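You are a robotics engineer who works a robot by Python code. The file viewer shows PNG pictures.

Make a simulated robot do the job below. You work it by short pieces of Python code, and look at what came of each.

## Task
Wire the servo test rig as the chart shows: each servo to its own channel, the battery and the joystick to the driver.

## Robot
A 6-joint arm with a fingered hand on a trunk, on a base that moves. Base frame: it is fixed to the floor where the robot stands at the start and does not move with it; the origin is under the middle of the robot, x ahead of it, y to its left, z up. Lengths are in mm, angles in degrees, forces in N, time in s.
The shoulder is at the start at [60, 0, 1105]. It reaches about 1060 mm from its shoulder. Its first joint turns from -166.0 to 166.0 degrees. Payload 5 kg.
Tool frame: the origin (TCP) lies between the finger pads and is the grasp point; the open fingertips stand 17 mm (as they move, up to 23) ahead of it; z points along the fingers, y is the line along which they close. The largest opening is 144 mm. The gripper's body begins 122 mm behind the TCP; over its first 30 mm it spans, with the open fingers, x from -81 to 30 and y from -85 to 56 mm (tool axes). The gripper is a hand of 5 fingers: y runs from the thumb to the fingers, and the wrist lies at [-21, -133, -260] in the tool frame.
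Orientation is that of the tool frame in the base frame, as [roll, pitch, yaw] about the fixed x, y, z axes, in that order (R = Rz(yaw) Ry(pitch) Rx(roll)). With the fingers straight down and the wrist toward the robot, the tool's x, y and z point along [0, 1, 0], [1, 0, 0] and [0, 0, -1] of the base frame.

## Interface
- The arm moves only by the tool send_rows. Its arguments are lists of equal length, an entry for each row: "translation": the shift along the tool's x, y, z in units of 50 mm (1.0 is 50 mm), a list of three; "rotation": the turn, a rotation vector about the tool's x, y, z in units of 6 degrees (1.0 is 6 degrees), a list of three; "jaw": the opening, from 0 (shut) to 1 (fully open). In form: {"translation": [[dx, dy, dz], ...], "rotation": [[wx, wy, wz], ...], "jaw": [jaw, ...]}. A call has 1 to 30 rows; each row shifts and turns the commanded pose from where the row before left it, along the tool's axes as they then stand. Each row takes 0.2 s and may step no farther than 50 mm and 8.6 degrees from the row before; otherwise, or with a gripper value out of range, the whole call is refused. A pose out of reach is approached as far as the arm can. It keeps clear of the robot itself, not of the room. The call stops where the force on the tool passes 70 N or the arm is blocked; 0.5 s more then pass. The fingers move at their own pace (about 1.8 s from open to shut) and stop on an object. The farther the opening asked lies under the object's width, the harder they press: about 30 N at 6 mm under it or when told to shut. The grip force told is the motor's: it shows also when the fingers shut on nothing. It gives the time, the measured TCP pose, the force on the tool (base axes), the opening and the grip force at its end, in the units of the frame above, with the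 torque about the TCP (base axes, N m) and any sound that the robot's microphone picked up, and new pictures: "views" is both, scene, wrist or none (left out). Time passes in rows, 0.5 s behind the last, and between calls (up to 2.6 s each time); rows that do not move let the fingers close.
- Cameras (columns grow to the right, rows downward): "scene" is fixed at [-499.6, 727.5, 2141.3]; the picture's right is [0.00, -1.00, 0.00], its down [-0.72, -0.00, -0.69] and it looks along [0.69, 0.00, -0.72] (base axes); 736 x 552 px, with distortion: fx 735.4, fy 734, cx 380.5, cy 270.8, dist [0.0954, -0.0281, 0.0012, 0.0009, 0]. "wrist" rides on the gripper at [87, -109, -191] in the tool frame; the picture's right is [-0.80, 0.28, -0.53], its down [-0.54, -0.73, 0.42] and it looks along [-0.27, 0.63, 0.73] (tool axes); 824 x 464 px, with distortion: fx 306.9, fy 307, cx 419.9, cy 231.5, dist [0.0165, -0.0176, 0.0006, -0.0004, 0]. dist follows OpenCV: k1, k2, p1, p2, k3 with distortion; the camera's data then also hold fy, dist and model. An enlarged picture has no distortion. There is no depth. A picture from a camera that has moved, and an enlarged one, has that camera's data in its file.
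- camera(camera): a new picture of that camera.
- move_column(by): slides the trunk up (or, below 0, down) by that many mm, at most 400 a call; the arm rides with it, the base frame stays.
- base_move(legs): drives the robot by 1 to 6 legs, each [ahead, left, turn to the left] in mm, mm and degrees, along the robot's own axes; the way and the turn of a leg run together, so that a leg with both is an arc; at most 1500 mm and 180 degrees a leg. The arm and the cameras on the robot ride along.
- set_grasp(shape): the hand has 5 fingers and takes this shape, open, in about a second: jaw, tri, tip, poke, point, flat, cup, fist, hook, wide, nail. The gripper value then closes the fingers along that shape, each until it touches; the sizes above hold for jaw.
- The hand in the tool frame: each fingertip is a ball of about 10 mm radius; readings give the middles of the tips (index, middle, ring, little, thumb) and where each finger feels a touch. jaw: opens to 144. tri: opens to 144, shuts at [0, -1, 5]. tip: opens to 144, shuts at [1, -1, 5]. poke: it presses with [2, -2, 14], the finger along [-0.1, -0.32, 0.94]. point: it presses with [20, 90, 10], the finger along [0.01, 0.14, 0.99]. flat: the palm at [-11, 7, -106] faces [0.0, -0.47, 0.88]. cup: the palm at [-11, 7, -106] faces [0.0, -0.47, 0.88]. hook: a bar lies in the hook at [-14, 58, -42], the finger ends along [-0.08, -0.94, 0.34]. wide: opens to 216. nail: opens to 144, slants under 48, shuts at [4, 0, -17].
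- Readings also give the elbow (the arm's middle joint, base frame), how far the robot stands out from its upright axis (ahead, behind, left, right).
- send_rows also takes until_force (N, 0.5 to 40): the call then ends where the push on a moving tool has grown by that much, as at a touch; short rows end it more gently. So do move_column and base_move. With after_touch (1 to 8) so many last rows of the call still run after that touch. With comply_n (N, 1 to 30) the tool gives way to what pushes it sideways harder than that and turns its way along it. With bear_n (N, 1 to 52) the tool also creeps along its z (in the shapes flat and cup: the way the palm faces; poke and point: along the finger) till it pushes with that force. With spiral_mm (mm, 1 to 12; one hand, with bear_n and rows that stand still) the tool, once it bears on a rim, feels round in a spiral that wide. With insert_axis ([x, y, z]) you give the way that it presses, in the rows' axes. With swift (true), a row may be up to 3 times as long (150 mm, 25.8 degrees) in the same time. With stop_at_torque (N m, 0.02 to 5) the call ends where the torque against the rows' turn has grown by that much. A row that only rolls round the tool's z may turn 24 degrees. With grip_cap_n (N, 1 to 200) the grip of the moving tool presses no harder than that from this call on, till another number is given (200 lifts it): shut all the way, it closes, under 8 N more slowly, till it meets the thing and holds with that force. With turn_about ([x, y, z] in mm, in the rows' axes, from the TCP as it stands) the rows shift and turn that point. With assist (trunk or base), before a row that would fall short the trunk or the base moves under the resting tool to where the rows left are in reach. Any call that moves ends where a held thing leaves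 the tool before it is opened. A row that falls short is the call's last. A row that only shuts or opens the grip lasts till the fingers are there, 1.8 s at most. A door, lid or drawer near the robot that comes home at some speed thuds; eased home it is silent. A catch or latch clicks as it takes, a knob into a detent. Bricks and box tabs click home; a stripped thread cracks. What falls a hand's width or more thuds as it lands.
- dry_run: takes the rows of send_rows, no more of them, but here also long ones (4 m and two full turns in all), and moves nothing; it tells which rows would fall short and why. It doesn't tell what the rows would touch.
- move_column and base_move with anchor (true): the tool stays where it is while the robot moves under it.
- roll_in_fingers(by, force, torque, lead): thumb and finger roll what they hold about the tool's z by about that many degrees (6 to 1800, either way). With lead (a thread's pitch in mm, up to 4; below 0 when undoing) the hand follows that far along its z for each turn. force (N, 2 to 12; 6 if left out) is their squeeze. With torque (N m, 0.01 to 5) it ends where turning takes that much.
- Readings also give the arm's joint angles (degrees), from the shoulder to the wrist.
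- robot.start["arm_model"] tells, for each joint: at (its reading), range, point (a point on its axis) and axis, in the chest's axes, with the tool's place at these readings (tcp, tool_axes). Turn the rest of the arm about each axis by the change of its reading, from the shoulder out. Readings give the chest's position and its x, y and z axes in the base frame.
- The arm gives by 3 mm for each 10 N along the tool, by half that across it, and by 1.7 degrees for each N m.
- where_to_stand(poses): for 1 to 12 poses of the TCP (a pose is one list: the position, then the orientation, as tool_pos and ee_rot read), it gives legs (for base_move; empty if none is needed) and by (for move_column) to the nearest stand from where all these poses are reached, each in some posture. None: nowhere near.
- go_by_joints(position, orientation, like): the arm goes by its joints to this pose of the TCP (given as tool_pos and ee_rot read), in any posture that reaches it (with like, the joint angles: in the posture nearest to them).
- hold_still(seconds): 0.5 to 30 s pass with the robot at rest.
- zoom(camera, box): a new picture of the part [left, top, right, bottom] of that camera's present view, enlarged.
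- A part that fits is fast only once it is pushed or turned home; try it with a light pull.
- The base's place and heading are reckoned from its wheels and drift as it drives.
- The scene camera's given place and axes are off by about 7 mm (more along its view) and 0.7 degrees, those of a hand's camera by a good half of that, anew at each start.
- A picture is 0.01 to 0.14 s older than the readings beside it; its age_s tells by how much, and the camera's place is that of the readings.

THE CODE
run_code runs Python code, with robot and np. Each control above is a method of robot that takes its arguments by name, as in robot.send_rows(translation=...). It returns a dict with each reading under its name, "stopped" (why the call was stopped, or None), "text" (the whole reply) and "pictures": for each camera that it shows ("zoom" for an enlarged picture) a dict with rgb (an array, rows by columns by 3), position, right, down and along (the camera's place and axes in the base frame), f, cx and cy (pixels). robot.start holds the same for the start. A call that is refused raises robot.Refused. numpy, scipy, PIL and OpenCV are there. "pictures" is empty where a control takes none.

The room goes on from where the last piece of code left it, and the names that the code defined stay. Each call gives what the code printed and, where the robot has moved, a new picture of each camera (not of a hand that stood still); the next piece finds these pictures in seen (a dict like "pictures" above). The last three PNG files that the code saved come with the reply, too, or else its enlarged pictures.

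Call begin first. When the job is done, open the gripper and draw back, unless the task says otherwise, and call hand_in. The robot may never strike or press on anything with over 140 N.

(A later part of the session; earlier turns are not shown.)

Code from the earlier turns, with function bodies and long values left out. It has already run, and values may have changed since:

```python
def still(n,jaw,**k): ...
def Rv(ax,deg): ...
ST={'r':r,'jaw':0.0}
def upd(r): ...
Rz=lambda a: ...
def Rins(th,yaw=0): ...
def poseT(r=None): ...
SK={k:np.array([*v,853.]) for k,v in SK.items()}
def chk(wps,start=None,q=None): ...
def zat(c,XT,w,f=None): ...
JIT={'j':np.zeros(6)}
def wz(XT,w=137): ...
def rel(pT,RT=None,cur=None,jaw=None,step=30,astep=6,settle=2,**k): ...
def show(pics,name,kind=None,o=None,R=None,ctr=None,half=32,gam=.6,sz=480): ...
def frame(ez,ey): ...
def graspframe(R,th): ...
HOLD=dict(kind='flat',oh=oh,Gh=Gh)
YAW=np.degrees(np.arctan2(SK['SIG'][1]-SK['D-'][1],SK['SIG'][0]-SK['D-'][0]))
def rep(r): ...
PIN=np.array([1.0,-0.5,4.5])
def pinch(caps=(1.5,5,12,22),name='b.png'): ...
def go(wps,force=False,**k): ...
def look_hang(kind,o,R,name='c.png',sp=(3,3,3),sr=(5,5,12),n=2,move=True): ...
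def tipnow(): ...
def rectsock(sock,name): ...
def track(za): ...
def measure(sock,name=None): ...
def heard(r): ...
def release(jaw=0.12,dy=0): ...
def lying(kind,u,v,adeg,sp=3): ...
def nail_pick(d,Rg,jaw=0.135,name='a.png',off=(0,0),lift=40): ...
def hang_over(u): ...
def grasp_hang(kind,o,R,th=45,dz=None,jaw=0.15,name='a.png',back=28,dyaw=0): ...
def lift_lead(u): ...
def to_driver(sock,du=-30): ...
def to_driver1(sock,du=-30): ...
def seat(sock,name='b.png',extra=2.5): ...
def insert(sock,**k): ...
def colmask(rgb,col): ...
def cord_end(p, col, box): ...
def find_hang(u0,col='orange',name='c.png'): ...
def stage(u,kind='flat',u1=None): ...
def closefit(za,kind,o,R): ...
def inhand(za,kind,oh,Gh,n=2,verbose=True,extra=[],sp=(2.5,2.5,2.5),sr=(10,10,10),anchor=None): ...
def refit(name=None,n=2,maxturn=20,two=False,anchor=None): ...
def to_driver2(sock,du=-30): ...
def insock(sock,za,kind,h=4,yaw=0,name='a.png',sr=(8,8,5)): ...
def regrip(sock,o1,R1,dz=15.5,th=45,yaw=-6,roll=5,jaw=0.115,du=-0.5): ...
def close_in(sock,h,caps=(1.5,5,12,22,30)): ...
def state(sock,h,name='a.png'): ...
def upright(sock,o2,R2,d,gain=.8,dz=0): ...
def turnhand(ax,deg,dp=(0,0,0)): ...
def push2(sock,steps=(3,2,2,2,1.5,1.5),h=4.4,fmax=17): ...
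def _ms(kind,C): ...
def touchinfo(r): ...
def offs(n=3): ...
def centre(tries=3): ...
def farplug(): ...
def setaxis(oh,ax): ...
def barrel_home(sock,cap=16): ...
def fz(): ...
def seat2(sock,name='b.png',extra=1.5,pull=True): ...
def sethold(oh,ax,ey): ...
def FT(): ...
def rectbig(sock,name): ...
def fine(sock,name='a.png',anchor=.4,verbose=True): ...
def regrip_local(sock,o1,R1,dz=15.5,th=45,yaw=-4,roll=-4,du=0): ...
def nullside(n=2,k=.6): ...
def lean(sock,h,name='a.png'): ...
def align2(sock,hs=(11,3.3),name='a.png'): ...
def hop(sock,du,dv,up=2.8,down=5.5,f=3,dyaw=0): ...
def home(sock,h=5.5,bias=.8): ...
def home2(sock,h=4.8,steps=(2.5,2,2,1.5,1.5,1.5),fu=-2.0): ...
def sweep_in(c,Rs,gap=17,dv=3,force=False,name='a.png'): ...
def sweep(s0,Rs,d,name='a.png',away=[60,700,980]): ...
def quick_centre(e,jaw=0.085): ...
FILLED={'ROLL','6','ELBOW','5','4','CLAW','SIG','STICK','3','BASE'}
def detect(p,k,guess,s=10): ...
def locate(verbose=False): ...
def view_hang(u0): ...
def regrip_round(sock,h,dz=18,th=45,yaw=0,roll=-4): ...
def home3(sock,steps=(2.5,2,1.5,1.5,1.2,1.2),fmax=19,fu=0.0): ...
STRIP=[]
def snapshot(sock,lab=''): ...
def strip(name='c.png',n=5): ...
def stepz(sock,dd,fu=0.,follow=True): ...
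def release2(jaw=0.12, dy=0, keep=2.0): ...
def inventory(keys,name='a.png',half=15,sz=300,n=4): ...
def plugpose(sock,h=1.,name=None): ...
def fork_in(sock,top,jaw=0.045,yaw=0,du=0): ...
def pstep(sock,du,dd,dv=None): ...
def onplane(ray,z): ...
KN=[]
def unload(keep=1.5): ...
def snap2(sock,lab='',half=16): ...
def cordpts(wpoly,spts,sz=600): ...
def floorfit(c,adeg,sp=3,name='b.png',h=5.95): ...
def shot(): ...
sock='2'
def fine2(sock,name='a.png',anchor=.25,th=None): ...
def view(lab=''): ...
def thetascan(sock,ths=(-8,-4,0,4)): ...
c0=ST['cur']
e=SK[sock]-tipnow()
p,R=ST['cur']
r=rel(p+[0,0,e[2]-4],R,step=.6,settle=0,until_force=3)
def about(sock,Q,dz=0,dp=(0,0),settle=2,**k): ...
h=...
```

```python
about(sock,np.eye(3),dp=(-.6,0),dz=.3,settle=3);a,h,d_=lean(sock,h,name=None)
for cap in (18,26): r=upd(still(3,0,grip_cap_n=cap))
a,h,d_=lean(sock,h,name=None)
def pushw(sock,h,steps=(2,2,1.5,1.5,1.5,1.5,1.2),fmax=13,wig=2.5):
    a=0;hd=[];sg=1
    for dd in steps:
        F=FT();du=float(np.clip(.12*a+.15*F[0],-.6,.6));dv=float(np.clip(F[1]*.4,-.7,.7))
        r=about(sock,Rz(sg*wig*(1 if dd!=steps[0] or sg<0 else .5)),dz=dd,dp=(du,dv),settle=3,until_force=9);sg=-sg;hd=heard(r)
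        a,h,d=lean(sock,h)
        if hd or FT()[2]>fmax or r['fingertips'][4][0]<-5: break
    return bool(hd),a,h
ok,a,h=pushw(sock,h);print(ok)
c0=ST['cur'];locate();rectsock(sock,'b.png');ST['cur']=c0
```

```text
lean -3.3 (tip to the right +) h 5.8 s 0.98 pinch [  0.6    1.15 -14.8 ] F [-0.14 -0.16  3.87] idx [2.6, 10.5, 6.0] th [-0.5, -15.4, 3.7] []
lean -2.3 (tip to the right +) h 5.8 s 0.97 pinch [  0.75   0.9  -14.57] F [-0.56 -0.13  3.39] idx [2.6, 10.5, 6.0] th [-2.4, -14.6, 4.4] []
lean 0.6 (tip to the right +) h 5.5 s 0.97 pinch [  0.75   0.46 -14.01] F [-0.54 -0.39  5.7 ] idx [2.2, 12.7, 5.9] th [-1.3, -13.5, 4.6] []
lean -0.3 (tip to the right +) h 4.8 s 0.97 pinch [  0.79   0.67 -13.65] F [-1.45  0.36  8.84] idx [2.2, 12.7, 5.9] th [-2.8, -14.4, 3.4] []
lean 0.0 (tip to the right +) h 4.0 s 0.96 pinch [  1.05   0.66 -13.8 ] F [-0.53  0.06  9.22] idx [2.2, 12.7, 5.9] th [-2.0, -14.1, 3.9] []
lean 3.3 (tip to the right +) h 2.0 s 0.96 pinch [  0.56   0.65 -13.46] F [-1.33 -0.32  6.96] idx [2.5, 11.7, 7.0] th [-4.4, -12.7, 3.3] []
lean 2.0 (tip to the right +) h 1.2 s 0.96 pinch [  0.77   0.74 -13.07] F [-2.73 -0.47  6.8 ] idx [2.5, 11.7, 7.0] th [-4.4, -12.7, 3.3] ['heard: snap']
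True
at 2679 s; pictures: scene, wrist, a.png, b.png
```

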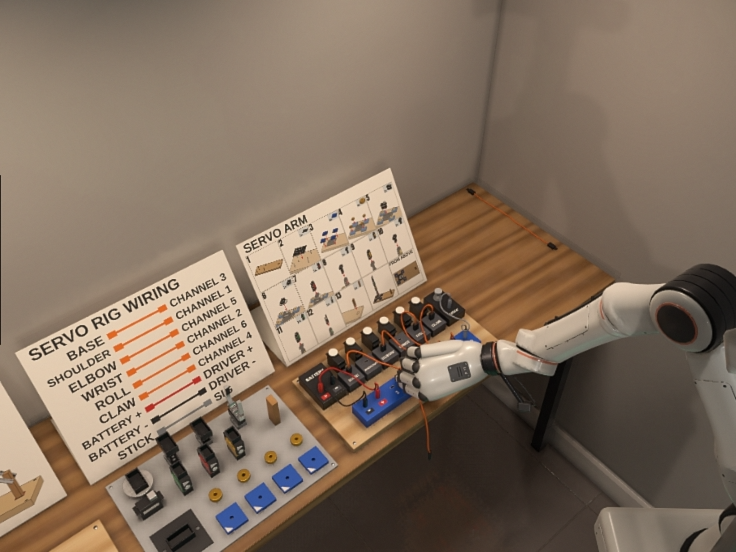

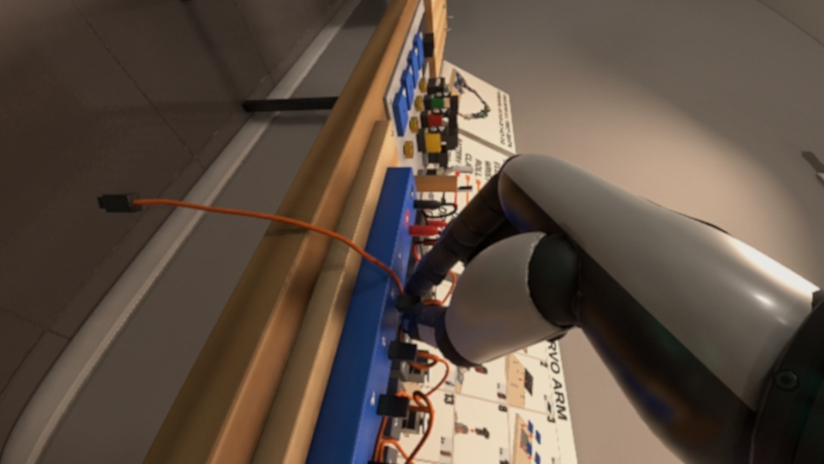

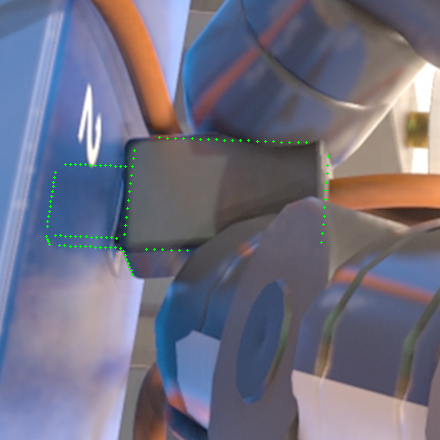

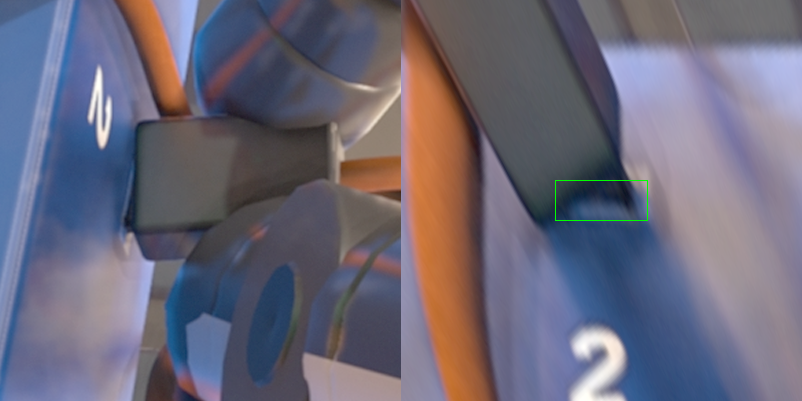

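```python
about(sock,np.eye(3),dz=1.5,dp=(.4,0),settle=3);a,h,d_=lean(sock,h,name=None)
about(sock,np.eye(3),dz=1.0,dp=(.3,0),settle=3);a,h,d_=lean(sock,h,name=None)
release2(jaw=0.115,dy=1.0);FILLED.add('2')
inventory(['2','3','4'],name='b.png',n=3,half=17,sz=360)
for s_ in ('2','3'): plugpose(s_)
c=SK['2']+[15,10,15];show([wz(c,260),zat('scene',c,120)],'a.png',ctr=c,half=60,sz=520)
```

```text
lean 2.1 (tip to the right +) h 1.1 s 0.95 pinch [  0.77   0.89 -12.33] F [-2.29 -0.71 10.47] idx [2.5, 11.7, 7.0] th [-4.1, -12.6, 3.1] []
lean 6.6 (tip to the right +) h 0.5 s 0.95 pinch [  1.     0.09 -12.71] F [-2.79 -0.71 10.32] idx [2.5, 11.7, 7.0] th [-4.1, -12.6, 3.1] []
before opening [-0.61  0.35  1.83]
{'contact_force': [-0.3, 0.5, 0.9], 'touch': [None, None, None, None, [4.7, -25.0, 17.0]], 'width': 16.2, 'gripper_force': 0.1} [] None
2 score 0.82 shoulder [-0.2  -0.25  0.64] top [-2.72  0.18 19.98] lean right -7.4
3 score 0.79 shoulder [-0.25  0.07  0.98] top [ 0.34  0.41 20.47] lean right 1.7
at 2692 s; pictures: scene, wrist, b.png, a.png
```

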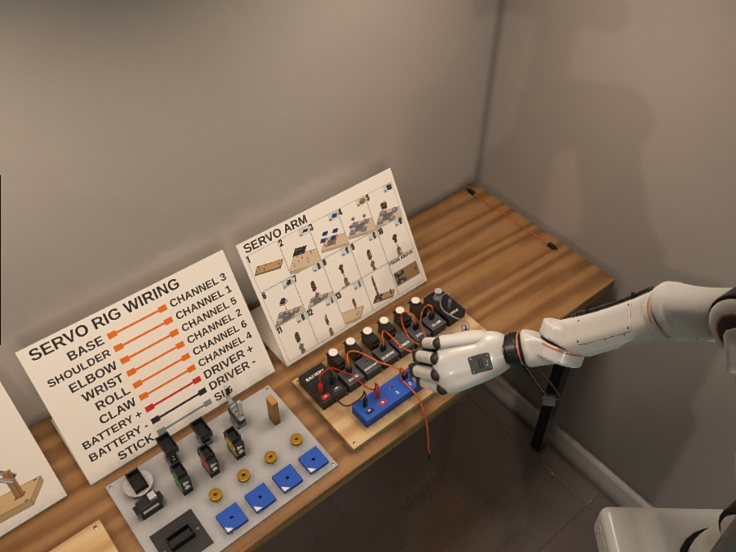

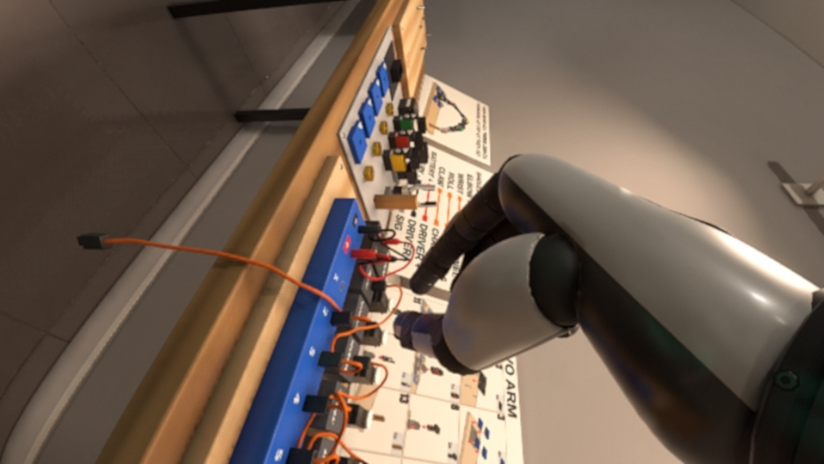

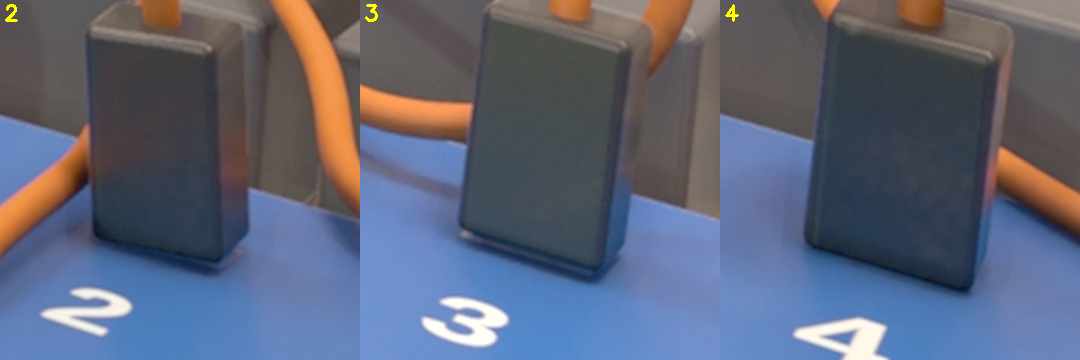

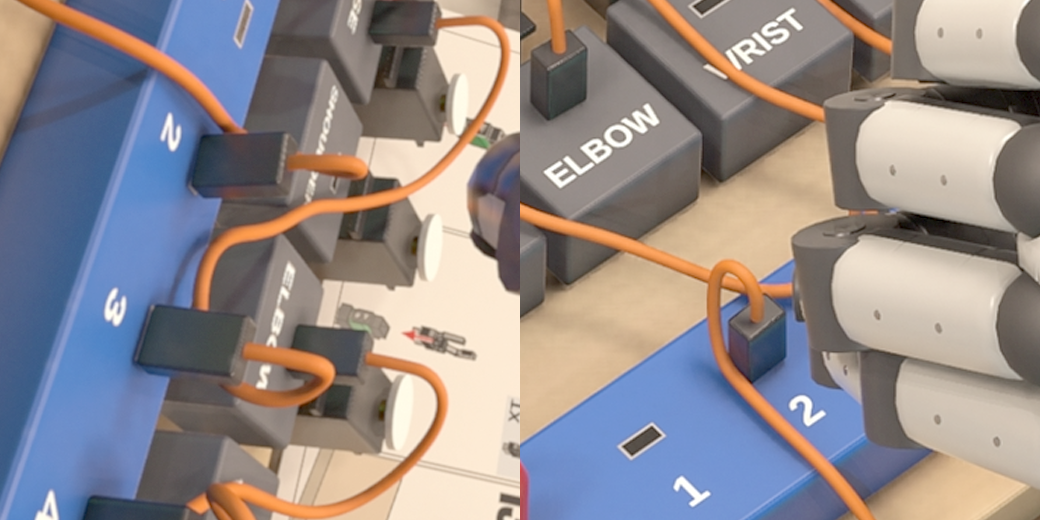

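```python
def fork(sock,yaw=0,fmax=10.5,jaw=0.03):
    Rg=Rz(YAW+yaw)@Rv([0,1,0],4)@Rins(45);Y=Rz(yaw)
    t=SK[sock]+[0,0,33]-Rg@PIN
    go([(t+Y@[0,-36,22],Rg)],jaw=0.1,step=9,astep=3,until_force=3);locate();c0=ST['cur'];o1,R1,top=plugpose(sock);ST['cur']=c0
    top[1]=SK[sock][1]+np.clip(top[1]-SK[sock][1],-.8,.8);t=top+[0,0,12]-Rg@PIN
    go([(t+Y@[0,-16,6],Rg)],step=6,until_force=3);locate()
    r=rel(t,Rg,step=3,settle=1,until_force=2.5)
    if r['stopped']: raise RuntimeError('touched')
    r=rel(t,Rg,jaw=jaw,settle=4,grip_cap_n=8);p,R=locate();print('w',r['width'],'left over',t-p)
    rel(t,Rg,step=1,settle=1)
    r=rel(t+[0,0,-7],Rg,step=.7,settle=2,until_force=2.5);locate()
    for i in range(9):
        F=FT();du=float(np.clip(-.35*(top[0]-SK[sock][0]),-.7,.7));dd=1.6 if F[2]<7.5 else (1.0 if F[2]<fmax else 0.1)
        o1,R1,top=pstep(sock,du,dd)
        if abs(FT()[0])>5 or FT()[2]>14 or (FT()[2]>fmax-1 and abs(top[0]-SK[sock][0])<.7 and o1[2]-SK[sock][2]<.45): break
def unfork(yaw=0):
    unload(1.5);p,R=ST['cur'];r=rel(p,R,jaw=0.11,settle=5);Y=Rz(yaw)
    r=rel(p+Y@[0,-16,12],R,step=2,settle=1,until_force=2)
    if r['stopped']: raise RuntimeError('caught')
    go([(p+Y@[0,-38,28],R)],step=6,until_force=3)
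STRIP.clear();fork('2');STRIP[:]=STRIP[-8:];strip(n=4)
```

```text
2 score 0.81 shoulder [-0.27 -0.38  0.6 ] top [-2.71  0.14 19.94] lean right -7.2
w 6.6 left over [-0.58  0.53  0.84]
STOP stopped in row 9: the force on the tool changed by as much as was asked; the commanded pose now lies on the row's line, as far along as the tool got
F [0.43 0.31 2.77] PIN [-2.68  0.56 27.93] w 4.1 0.0 idx [2.1, 12.6, 5.6] th [0.0, -12.4, 5.1] []
2 score 0.79 shoulder [-0.25 -0.23  0.58] top [-2.4   0.15 19.95] lean right -6.3
F [0.71 0.25 2.66] PIN [-2.16  1.71 25.96] w 7.8 4.9 idx [2.2, 10.9, 4.7] th [0.2, -13.5, 3.3] []
2 score 0.79 shoulder [-0.5  -0.22  0.33] top [-2.82  0.99 19.66] lean right -6.8
F [0.01 0.43 4.52] PIN [-1.71  1.74 25.61] w 7.6 5.3 idx [2.2, 10.9, 4.7] th [0.2, -13.5, 3.3] []
2 score 0.79 shoulder [-0.39 -0.15  0.2 ] top [-2.66  1.11 19.53] lean right -6.7
F [-0.68  0.21  6.32] PIN [-0.85  1.99 25.29] w 7.6 5.2 idx [2.2, 10.9, 4.7] th [0.2, -13.5, 3.3] []
2 score 0.79 shoulder [-0.21 -0.33  0.44] top [-1.55  0.76 19.86] lean right -3.9
F [-0.5   0.35  9.63] PIN [-0.26  1.68 24.42] w 7.6 5.0 idx [2.2, 10.9, 4.7] th [-0.8, -13.2, 3.7] []
2 score 0.79 shoulder [-0.03 -0.26  0.23] top [-0.78  0.54 19.7 ] lean right -2.2
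F [-1.26 -0.15  9.98] PIN [ 0.16  1.84 24.29] w 7.6 5.3 idx [2.2, 10.9, 4.7] th [-0.8, -13.2, 3.7] []
2 score 0.80 shoulder [ 0.05 -0.17  0.06] top [-0.68  0.97 19.51] lean right -2.2
at 2710 s; pictures: scene, wrist, a.png, c.png
```

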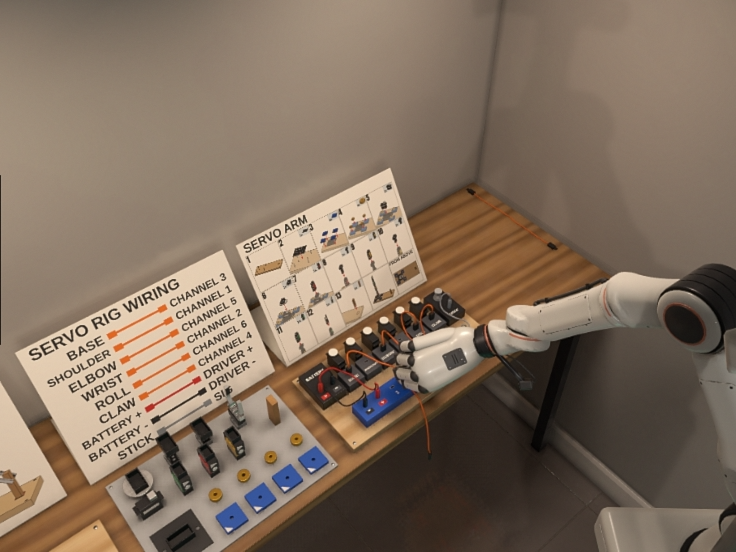

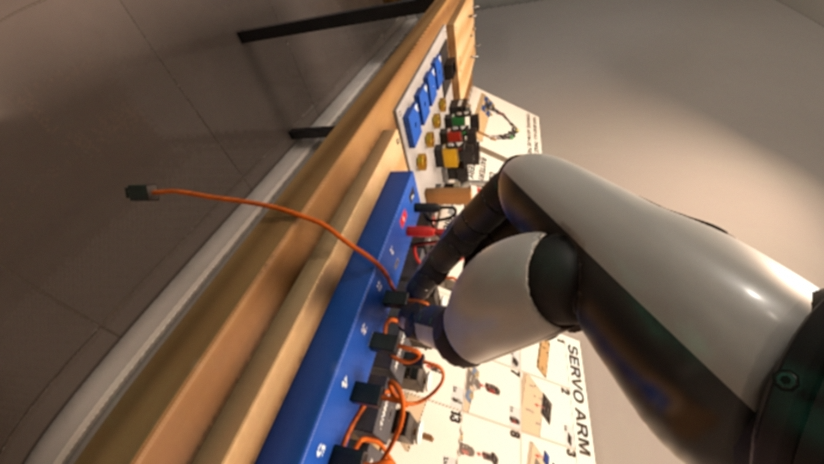

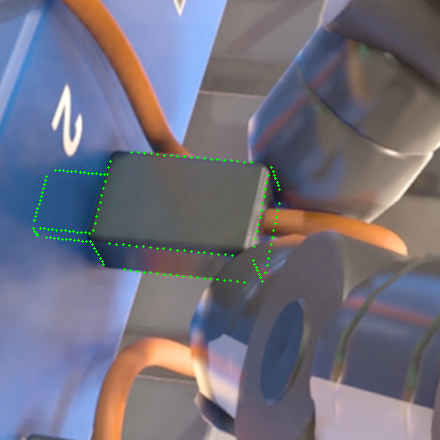

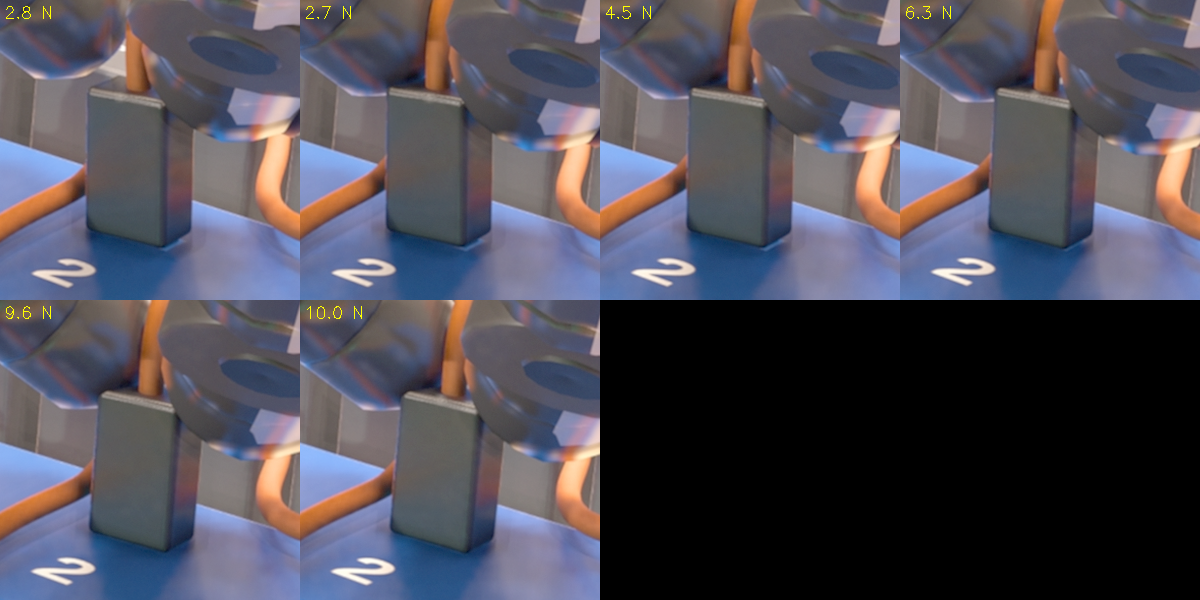

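```python
pstep('2',.5,.5);STRIP.clear()
unfork();locate();c0=ST['cur'];plugpose('2');ST['cur']=c0
fork('3');STRIP[:]=STRIP[-8:];strip(n=4)
```

```text
F [-1.49  0.24  9.98] PIN [ 0.16  1.91 24.26] w 7.6 5.0 idx [2.2, 10.9, 4.7] th [-0.8, -13.2, 3.7] []
2 score 0.80 shoulder [ 0.13 -0.17  0.12] top [-0.55  0.82 19.59] lean right -2.0
unloaded [-0.01  0.05  2.18]
2 score 0.79 shoulder [ 0.32 -0.45 -0.07] top [-0.37  0.92 19.37] lean right -2.0
3 score 0.79 shoulder [ 0.66 -0.15  1.12] top [ 1.77 -0.02 20.59] lean right 3.3
w 5.3 left over [0.   0.76 0.49]
F [0.11 0.08 3.93] PIN [ 1.64  0.25 25.36] w 4.4 0.0 idx [0.7, 13.6, 5.7] th [-0.4, -14.3, 4.1] []
3 score 0.79 shoulder [0.   0.27 0.46] top [ 1.83  0.43 19.88] lean right 5.4
F [0.62 0.15 5.47] PIN [ 0.02  0.57 24.78] w 5.2 0.0 idx [1.2, 12.1, 6.5] th [-0.4, -14.3, 4.1] []
3 score 0.79 shoulder [0.23 0.3  0.33] top [-1.44  2.17 19.67] lean right -4.9
F [ 0.04 -0.19  6.9 ] PIN [ 0.88  0.64 24.19] w 6.9 2.3 idx [1.1, 12.8, 6.8] th [-0.3, -12.4, 4.6] []
3 score 0.78 shoulder [ 0.06  0.22 -0.29] top [-0.88  2.26 19.08] lean right -2.8
F [ 0.18 -0.56  8.67] PIN [ 0.73  0.76 22.87] w 6.1 8.1 idx [1.1, 12.8, 6.8] th [-1.6, -12.2, 4.0] []
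3 score 0.78 shoulder [ 0.13 -0.09 -0.01] top [-0.55  1.79 19.39] lean right -2.0
F [-0.18 -0.67 10.31] PIN [ 0.92  0.03 22.64] w 4.2 2.9 idx [1.1, 12.8, 6.8] th [-3.2, -12.4, 3.7] []
3 score 0.79 shoulder [-0.08  0.    0.22] top [ 1.04 -0.53 19.69] lean right 3.3
F [ 0.28 -0.8   9.16] PIN [ 0.92 -0.12 21.27] w 5.4 6.2 idx [0.0, 14.4, 5.8] th [-2.8, -13.1, 3.8] []
3 score 0.81 shoulder [ 0.16  0.18 -0.53] top [-1.46  3.24 18.66] lean right -4.8
F [ 0.81 -1.26 10.79] PIN [ 1.38 -0.01 20.29] w 4.9 4.6 idx [2.2, 15.1, 6.2] th [-3.7, -13.0, 4.0] []
3 score 0.82 shoulder [ 0.15  0.29 -0.62] top [-1.69  3.68 18.49] lean right -5.4
F [-0.86 -0.7   7.99] PIN [ 1.99 -0.65 19.17] w 2.0 0.8 idx [0.5, 15.2, 6.8] th [-3.9, -13.4, 5.6] []
3 score 0.80 shoulder [-0.34  0.14 -0.62] top [ 0.27  1.83 18.8 ] lean right 1.8
F [-1.11 -0.66  6.22] PIN [ 1.85 -0.47 16.69] w 1.7 0.1 idx [0.5, 15.2, 6.8] th [-3.6, -13.9, 3.2] []
3 score 0.75 shoulder [ 0.08  0.16 -0.62] top [-1.44  2.19 18.72] lean right -4.5
at 2747 s; pictures: scene, wrist, a.png, c.png
```

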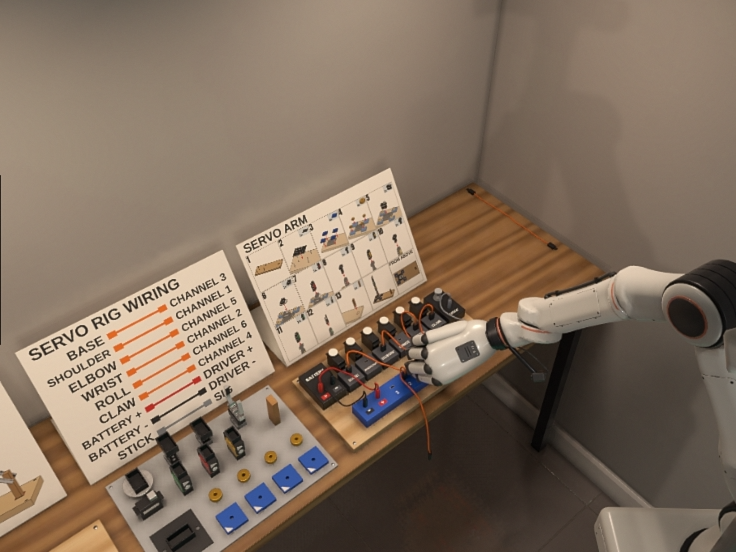

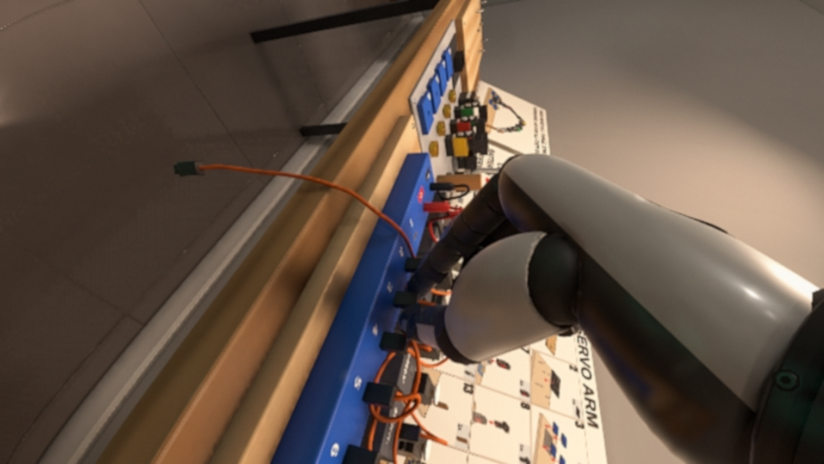

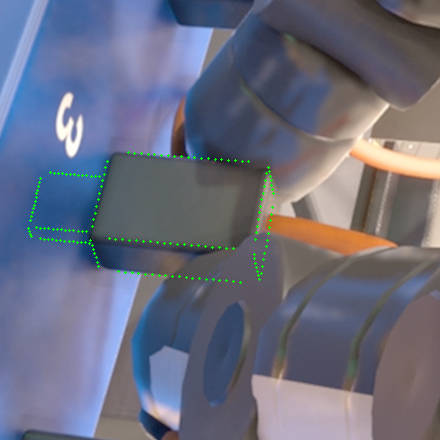

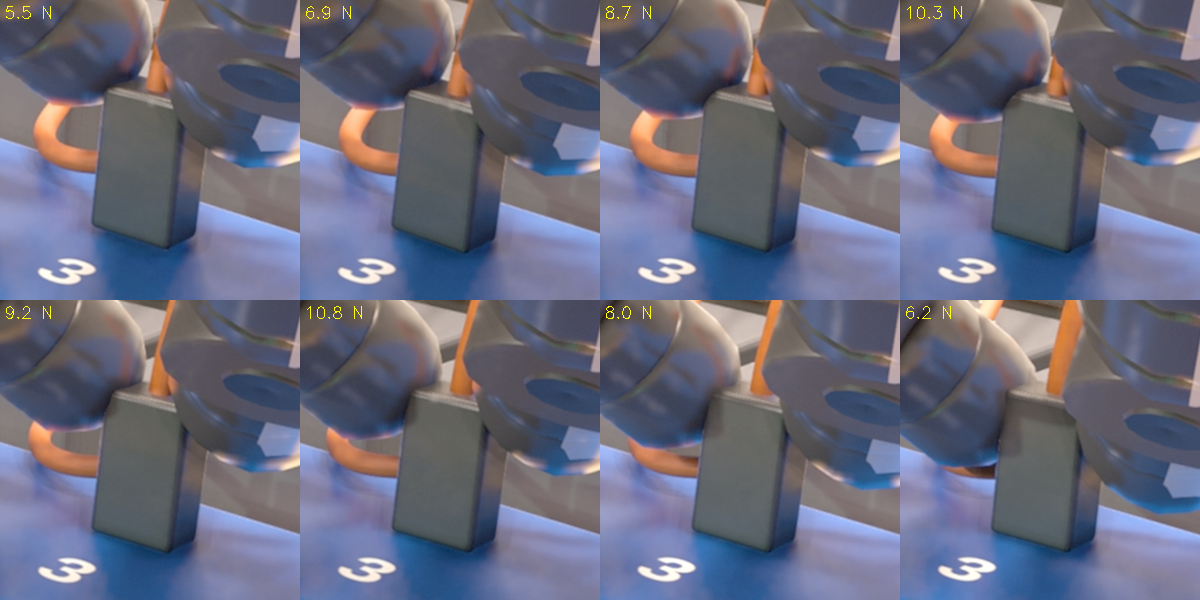

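```python
unfork()
inventory(['2','3','4'],name='b.png',n=3,half=17,sz=360)
go([([-215,660,950],Rins(38))],step=12,astep=4,settle=0)
kind,o,R,s=find_hang(-245)
```

```text
unloaded [0.53 0.15 1.54]
cord end [-241.93  663.13  708.05] [0.56, 0.56]
hang flat [-241.42  662.8   689.07] score 0.90 axis [ 0.01 -0.01 -1.  ] yaw 52.4
at 2763 s; pictures: scene, wrist, b.png, c.png
```

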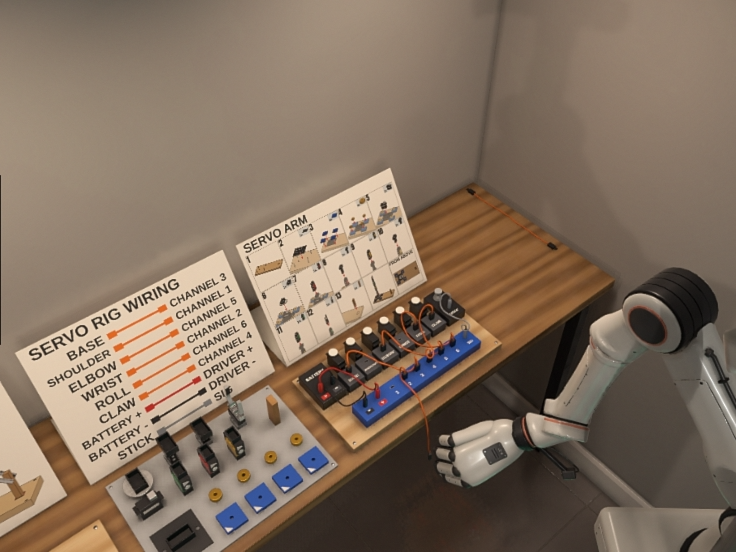

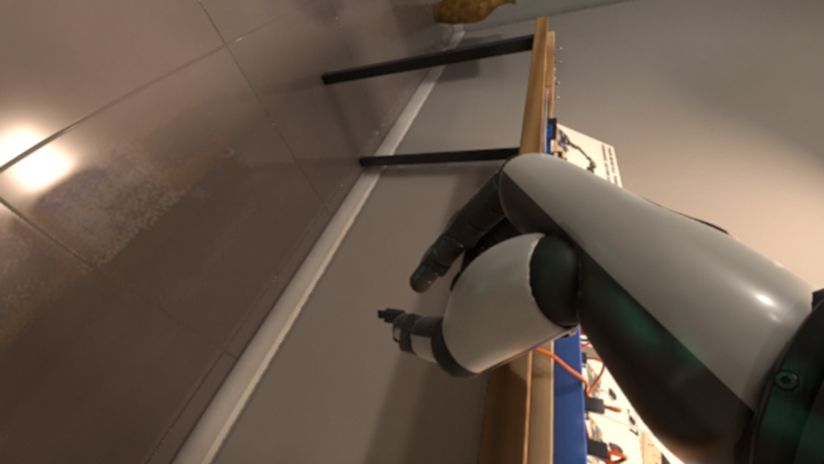

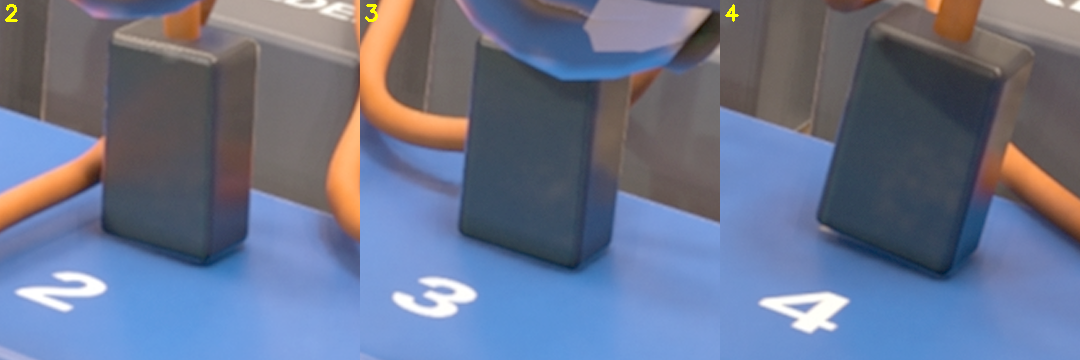

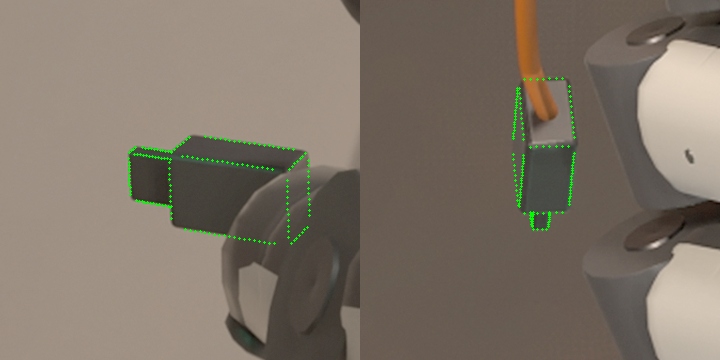

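```python
go([([-205,615,745],Rins(46,25))],step=12,astep=3);upd(robot.hold_still(seconds=.5));JIT['j']=np.zeros(6)
o,R,s=look_hang('flat',o,R,sp=(1.5,1.5,1.5),sr=(3,3,8),n=2,move=False)
Rg,G=graspframe(Rz(-3)@R,48);pg=o-15.5*R[:,2]-Rg@PIN
print([np.round((pg+Rg@(q+[0,0,4]))[1:]).tolist() for q in KN+[np.array([0,-94,-134.]),np.array([10,-70,-80.])]],chk([(pg+28*R[:,0],Rg),(pg,Rg)]))
```

```text
hang [-242.04  661.4   689.76] score 0.92 each [0.93, 0.9] axis [ 0.01 -0.01 -1.  ] yaw 45.9
[[631.0, 741.0], [655.0, 760.0], [670.0, 784.0], [653.0, 797.0], [661.0, 753.0]] {'ok': True, 'margin': 32, 'jump': 5, 'err': np.float64(0.0), 'umax': -2, 'q6min': 68, 'q': array([-30.,  58.,   0.,  98., -91., -75., -13.])}
at 2766 s; pictures: scene, wrist, c.png
```

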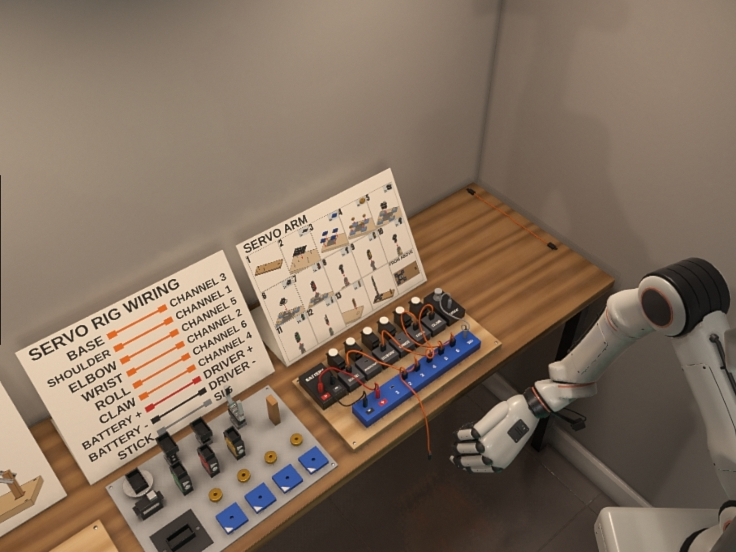

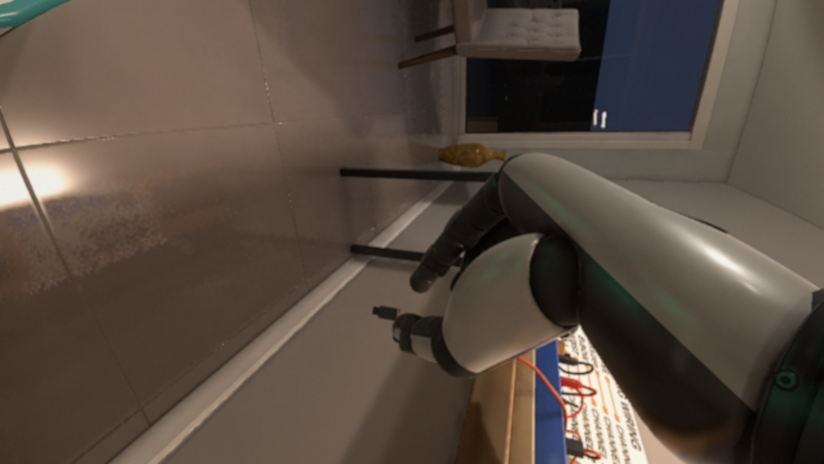

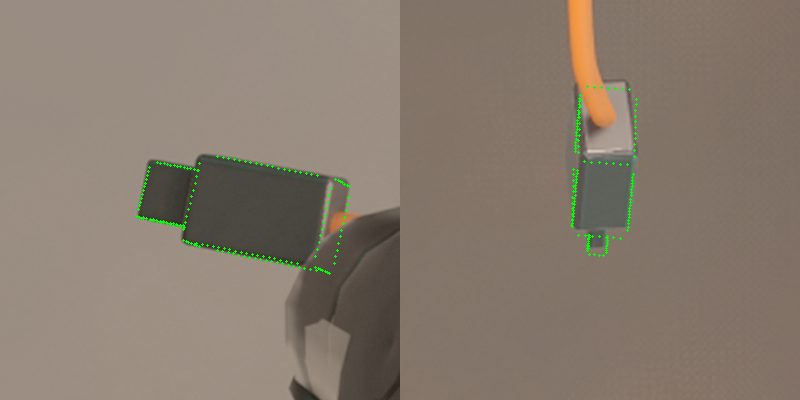

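```python
grasp_hang('flat',o,Rz(3)@R,th=47,dz=15.5,jaw=0.15,dyaw=-1);rep(ST['r'])
pinch(caps=(1.5,5,12));touchinfo(ST['r'])
```

```text
pinch point in plug frame [ -0.33  -0.01 -16.11] score 0.98 scale 1.002
{'contact_force': [-0.2, -0.7, 0.2], 'touch': None, 'width': 19.6, 'gripper_force': 0.0} [] None
1.5 8.4 0.9 [[1.0, 6.1, 6.6], None, None, None, [1.1, -6.2, 3.8]]
5 10.3 5.6 [[0.8, 5.1, 4.4], None, None, None, [0.7, -7.1, 4.0]]
12 8.8 11.7 [[0.9, 6.9, 5.5], None, None, None, [0.9, -6.2, 4.5]]
score 0.98 scale 1.001 shoulder [12.96 -1.15 13.61] axis [ 0.81 -0.07  0.58] theta 54.2 ey [ 0.12  0.99 -0.05] pinch in plug [  0.14   0.29 -14.98]
w 8.8 F 11.7 idx [ 1.1 13.7  6.8] th [  0.2 -14.4   4.3] contact-tip (plug axes) [ 1.68 -6.7  -0.44] [-0.65  8.21  0.11]
at 2774 s; pictures: scene, wrist, a.png, b.png
```

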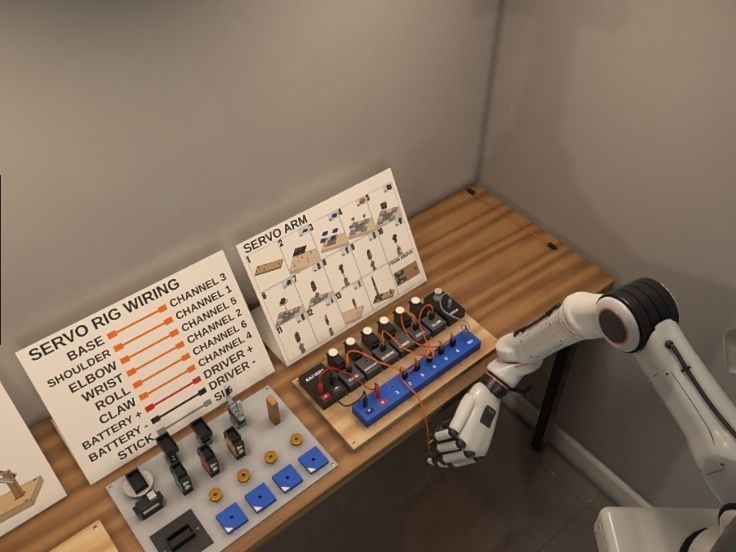

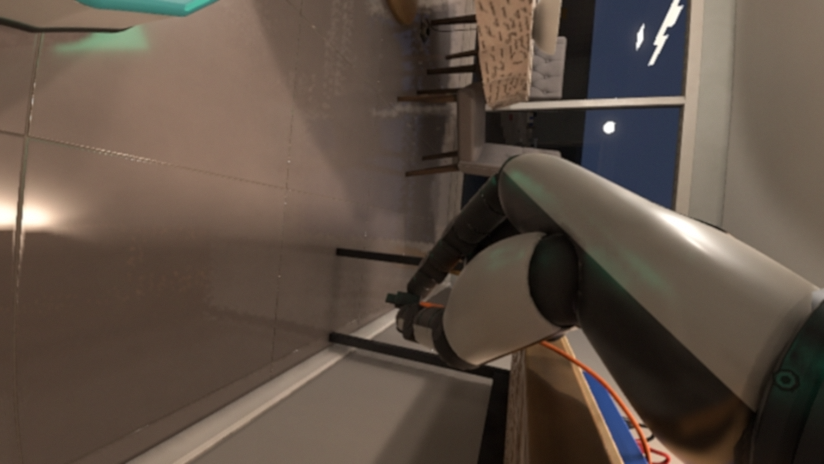

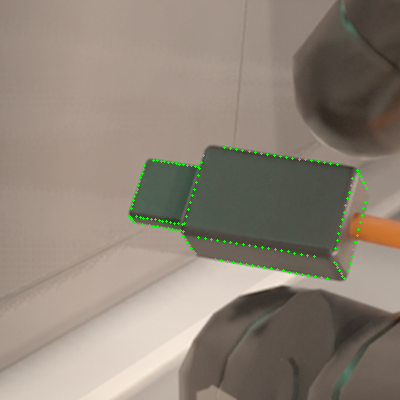

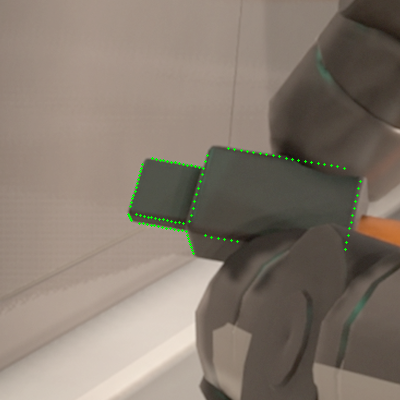

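```python
p,R=ST['cur']
go([(p+[0,-12,30],R),([-240,635,800],Rins(47,30)),([-240,635,890],Rins(45,8)),([-240,630,955],Rins(32)),([-240,625,985],Rins(15))],step=8,astep=3,settle=0,until_force=5);upd(still(3,0));touchinfo(ST['r'])
refit('b.png',two=True)
c=SK['WRIST']+[0,-25,15];show([wz(c,260),zat('scene',c,130)],'a.png',ctr=c,half=80,sz=600)
```

```text
w 9.0 F 12.2 idx [ 1.4 13.3  4.8] th [  0.8 -14.7   4. ] contact-tip (plug axes) [ 0.81 -7.34  0.52] [-1.24  8.82 -0.31]
score 0.99 scale 0.999 shoulder [13.27 -1.3  13.24] axis [ 0.83 -0.07  0.55] theta 56.3 ey [0.02 0.99 0.11] pinch in plug [  0.48   0.2  -15.03]
  turned 10.9 since last sockets 8
at 2789 s; pictures: scene, wrist, b.png, a.png
```

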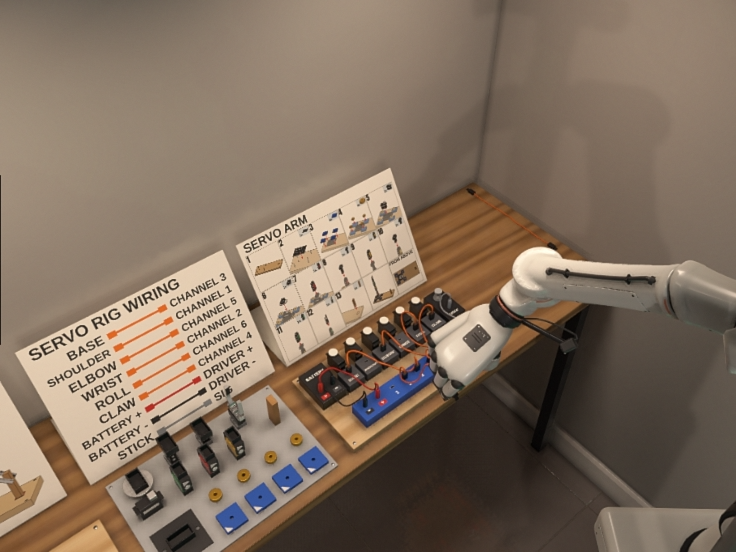

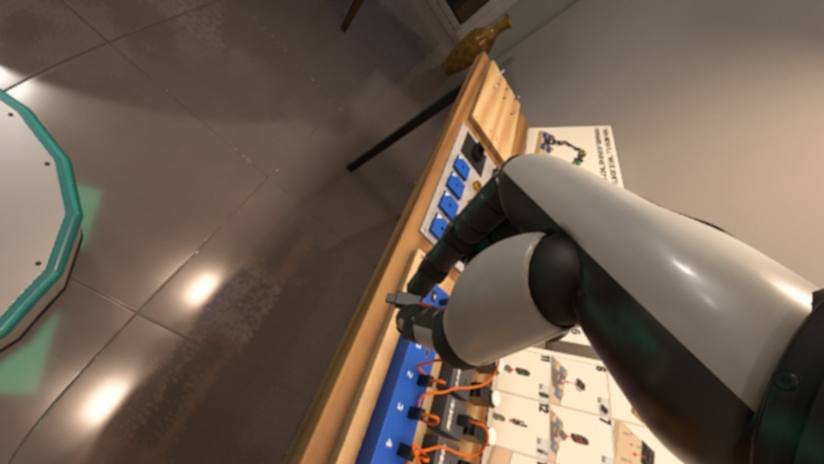

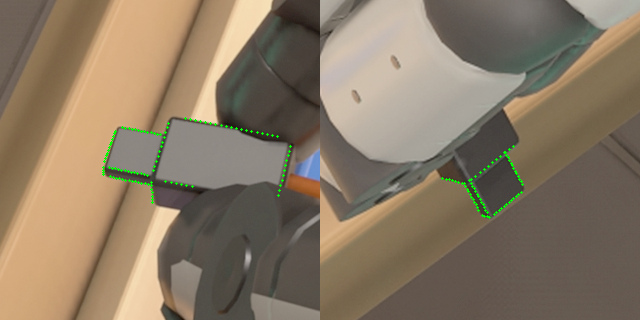

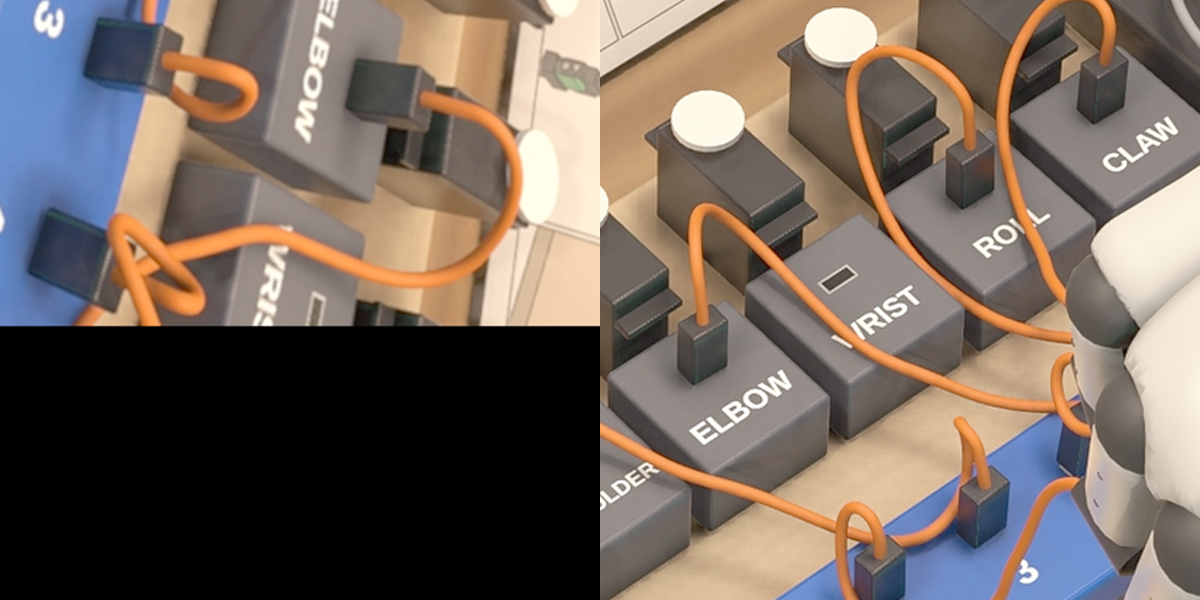

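```python
sock='WRIST'
wpoly=[(432,100),(470,106),(500,130),(515,165),(513,205),(495,245),(460,271),(415,279),(370,272),(320,252),(275,236),(235,237),(190,250),(150,264),(120,282)]
_=cordpts(wpoly,[(697,250),(708,212),(745,235),(785,278),(820,316),(860,348),(905,370),(960,392),(1020,407)])
```

```text
(697, 250) [-17.69  37.48  -9.64] [0.07, 0.07] [389. 275.]
(708, 212) [-30.54  18.32  34.1 ] [0.02, 0.02] [507. 218.]
(745, 235) [-15.7   20.13  11.59] [0.01, 0.01] [419. 278.]
(785, 278) [-13.     6.45   4.3 ] [0.03, 0.03] [358. 267.]
(820, 316) [-38.48 -35.93  48.88] [0.05, 0.05] [435. 100.]
(860, 348) [-10.3  -21.45  -0.8 ] [0.12, 0.12] [265. 236.]
(905, 370) [ -5.79 -34.54  -0.93] [0.09, 0.09] [224. 240.]
(960, 392) [  1.47 -48.5   -2.35] [0.07, 0.07] [170. 257.]
(1020, 407) [  9.31 -63.42  -0.05] [0.09, 0.09] [122. 280.]
at 2789 s; pictures: none, as the robot has not moved
```

```python
HOLD['yaw']=0
def plugto_t(sock,h,tilt,d=(0,0)):
    Rp=Rz(YAW+HOLD['yaw'])@Rv([1,0,0],-tilt)@frame([0,0,-1],[-1,0,0]);Rt=Rp@HOLD['Gh'].T
    return SK[sock]+[d[0],d[1],h]-8.1*Rp[:,2]-Rt@HOLD['oh'],Rt
pt,Rt=plugto_t(sock,50,11)
wps=[([-232,690,1020],Rins(30)),([-205,780,1020],Rins(42)),(pt+[0,-8,35],Rt),(pt,Rt)]
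print(chk(wps))
go(wps,step=9,astep=3,settle=0,until_force=4);upd(still(3,0));touchinfo(ST['r'])
measure(sock,'b.png')
c=SK['WRIST']+[0,-15,25];show([wz(c,260),zat('scene',c,130)],'a.png',ctr=c,half=70,sz=560)
```

```text
{'ok': True, 'margin': 36, 'jump': 6, 'err': np.float64(0.0), 'umax': -11, 'q6min': 50, 'q': array([-30.,  39.,   0.,  89., -85., -59.,  24.])}
w 8.6 F 12.2 idx [ 1.4 13.3  4.8] th [  0.8 -14.7   4. ] contact-tip (plug axes) [-1.6  -7.41  0.12] [ 0.35  8.21 -0.15]
  track score 0.98 shift [ 0.02  0.22 -0.1 ] turn 0.5
  n 15 tip-socket [ 0.21 -1.4  50.25] axis [-0.01 -0.19 -0.98] twist -0.2
at 2803 s; pictures: scene, wrist, b.png, a.png
```

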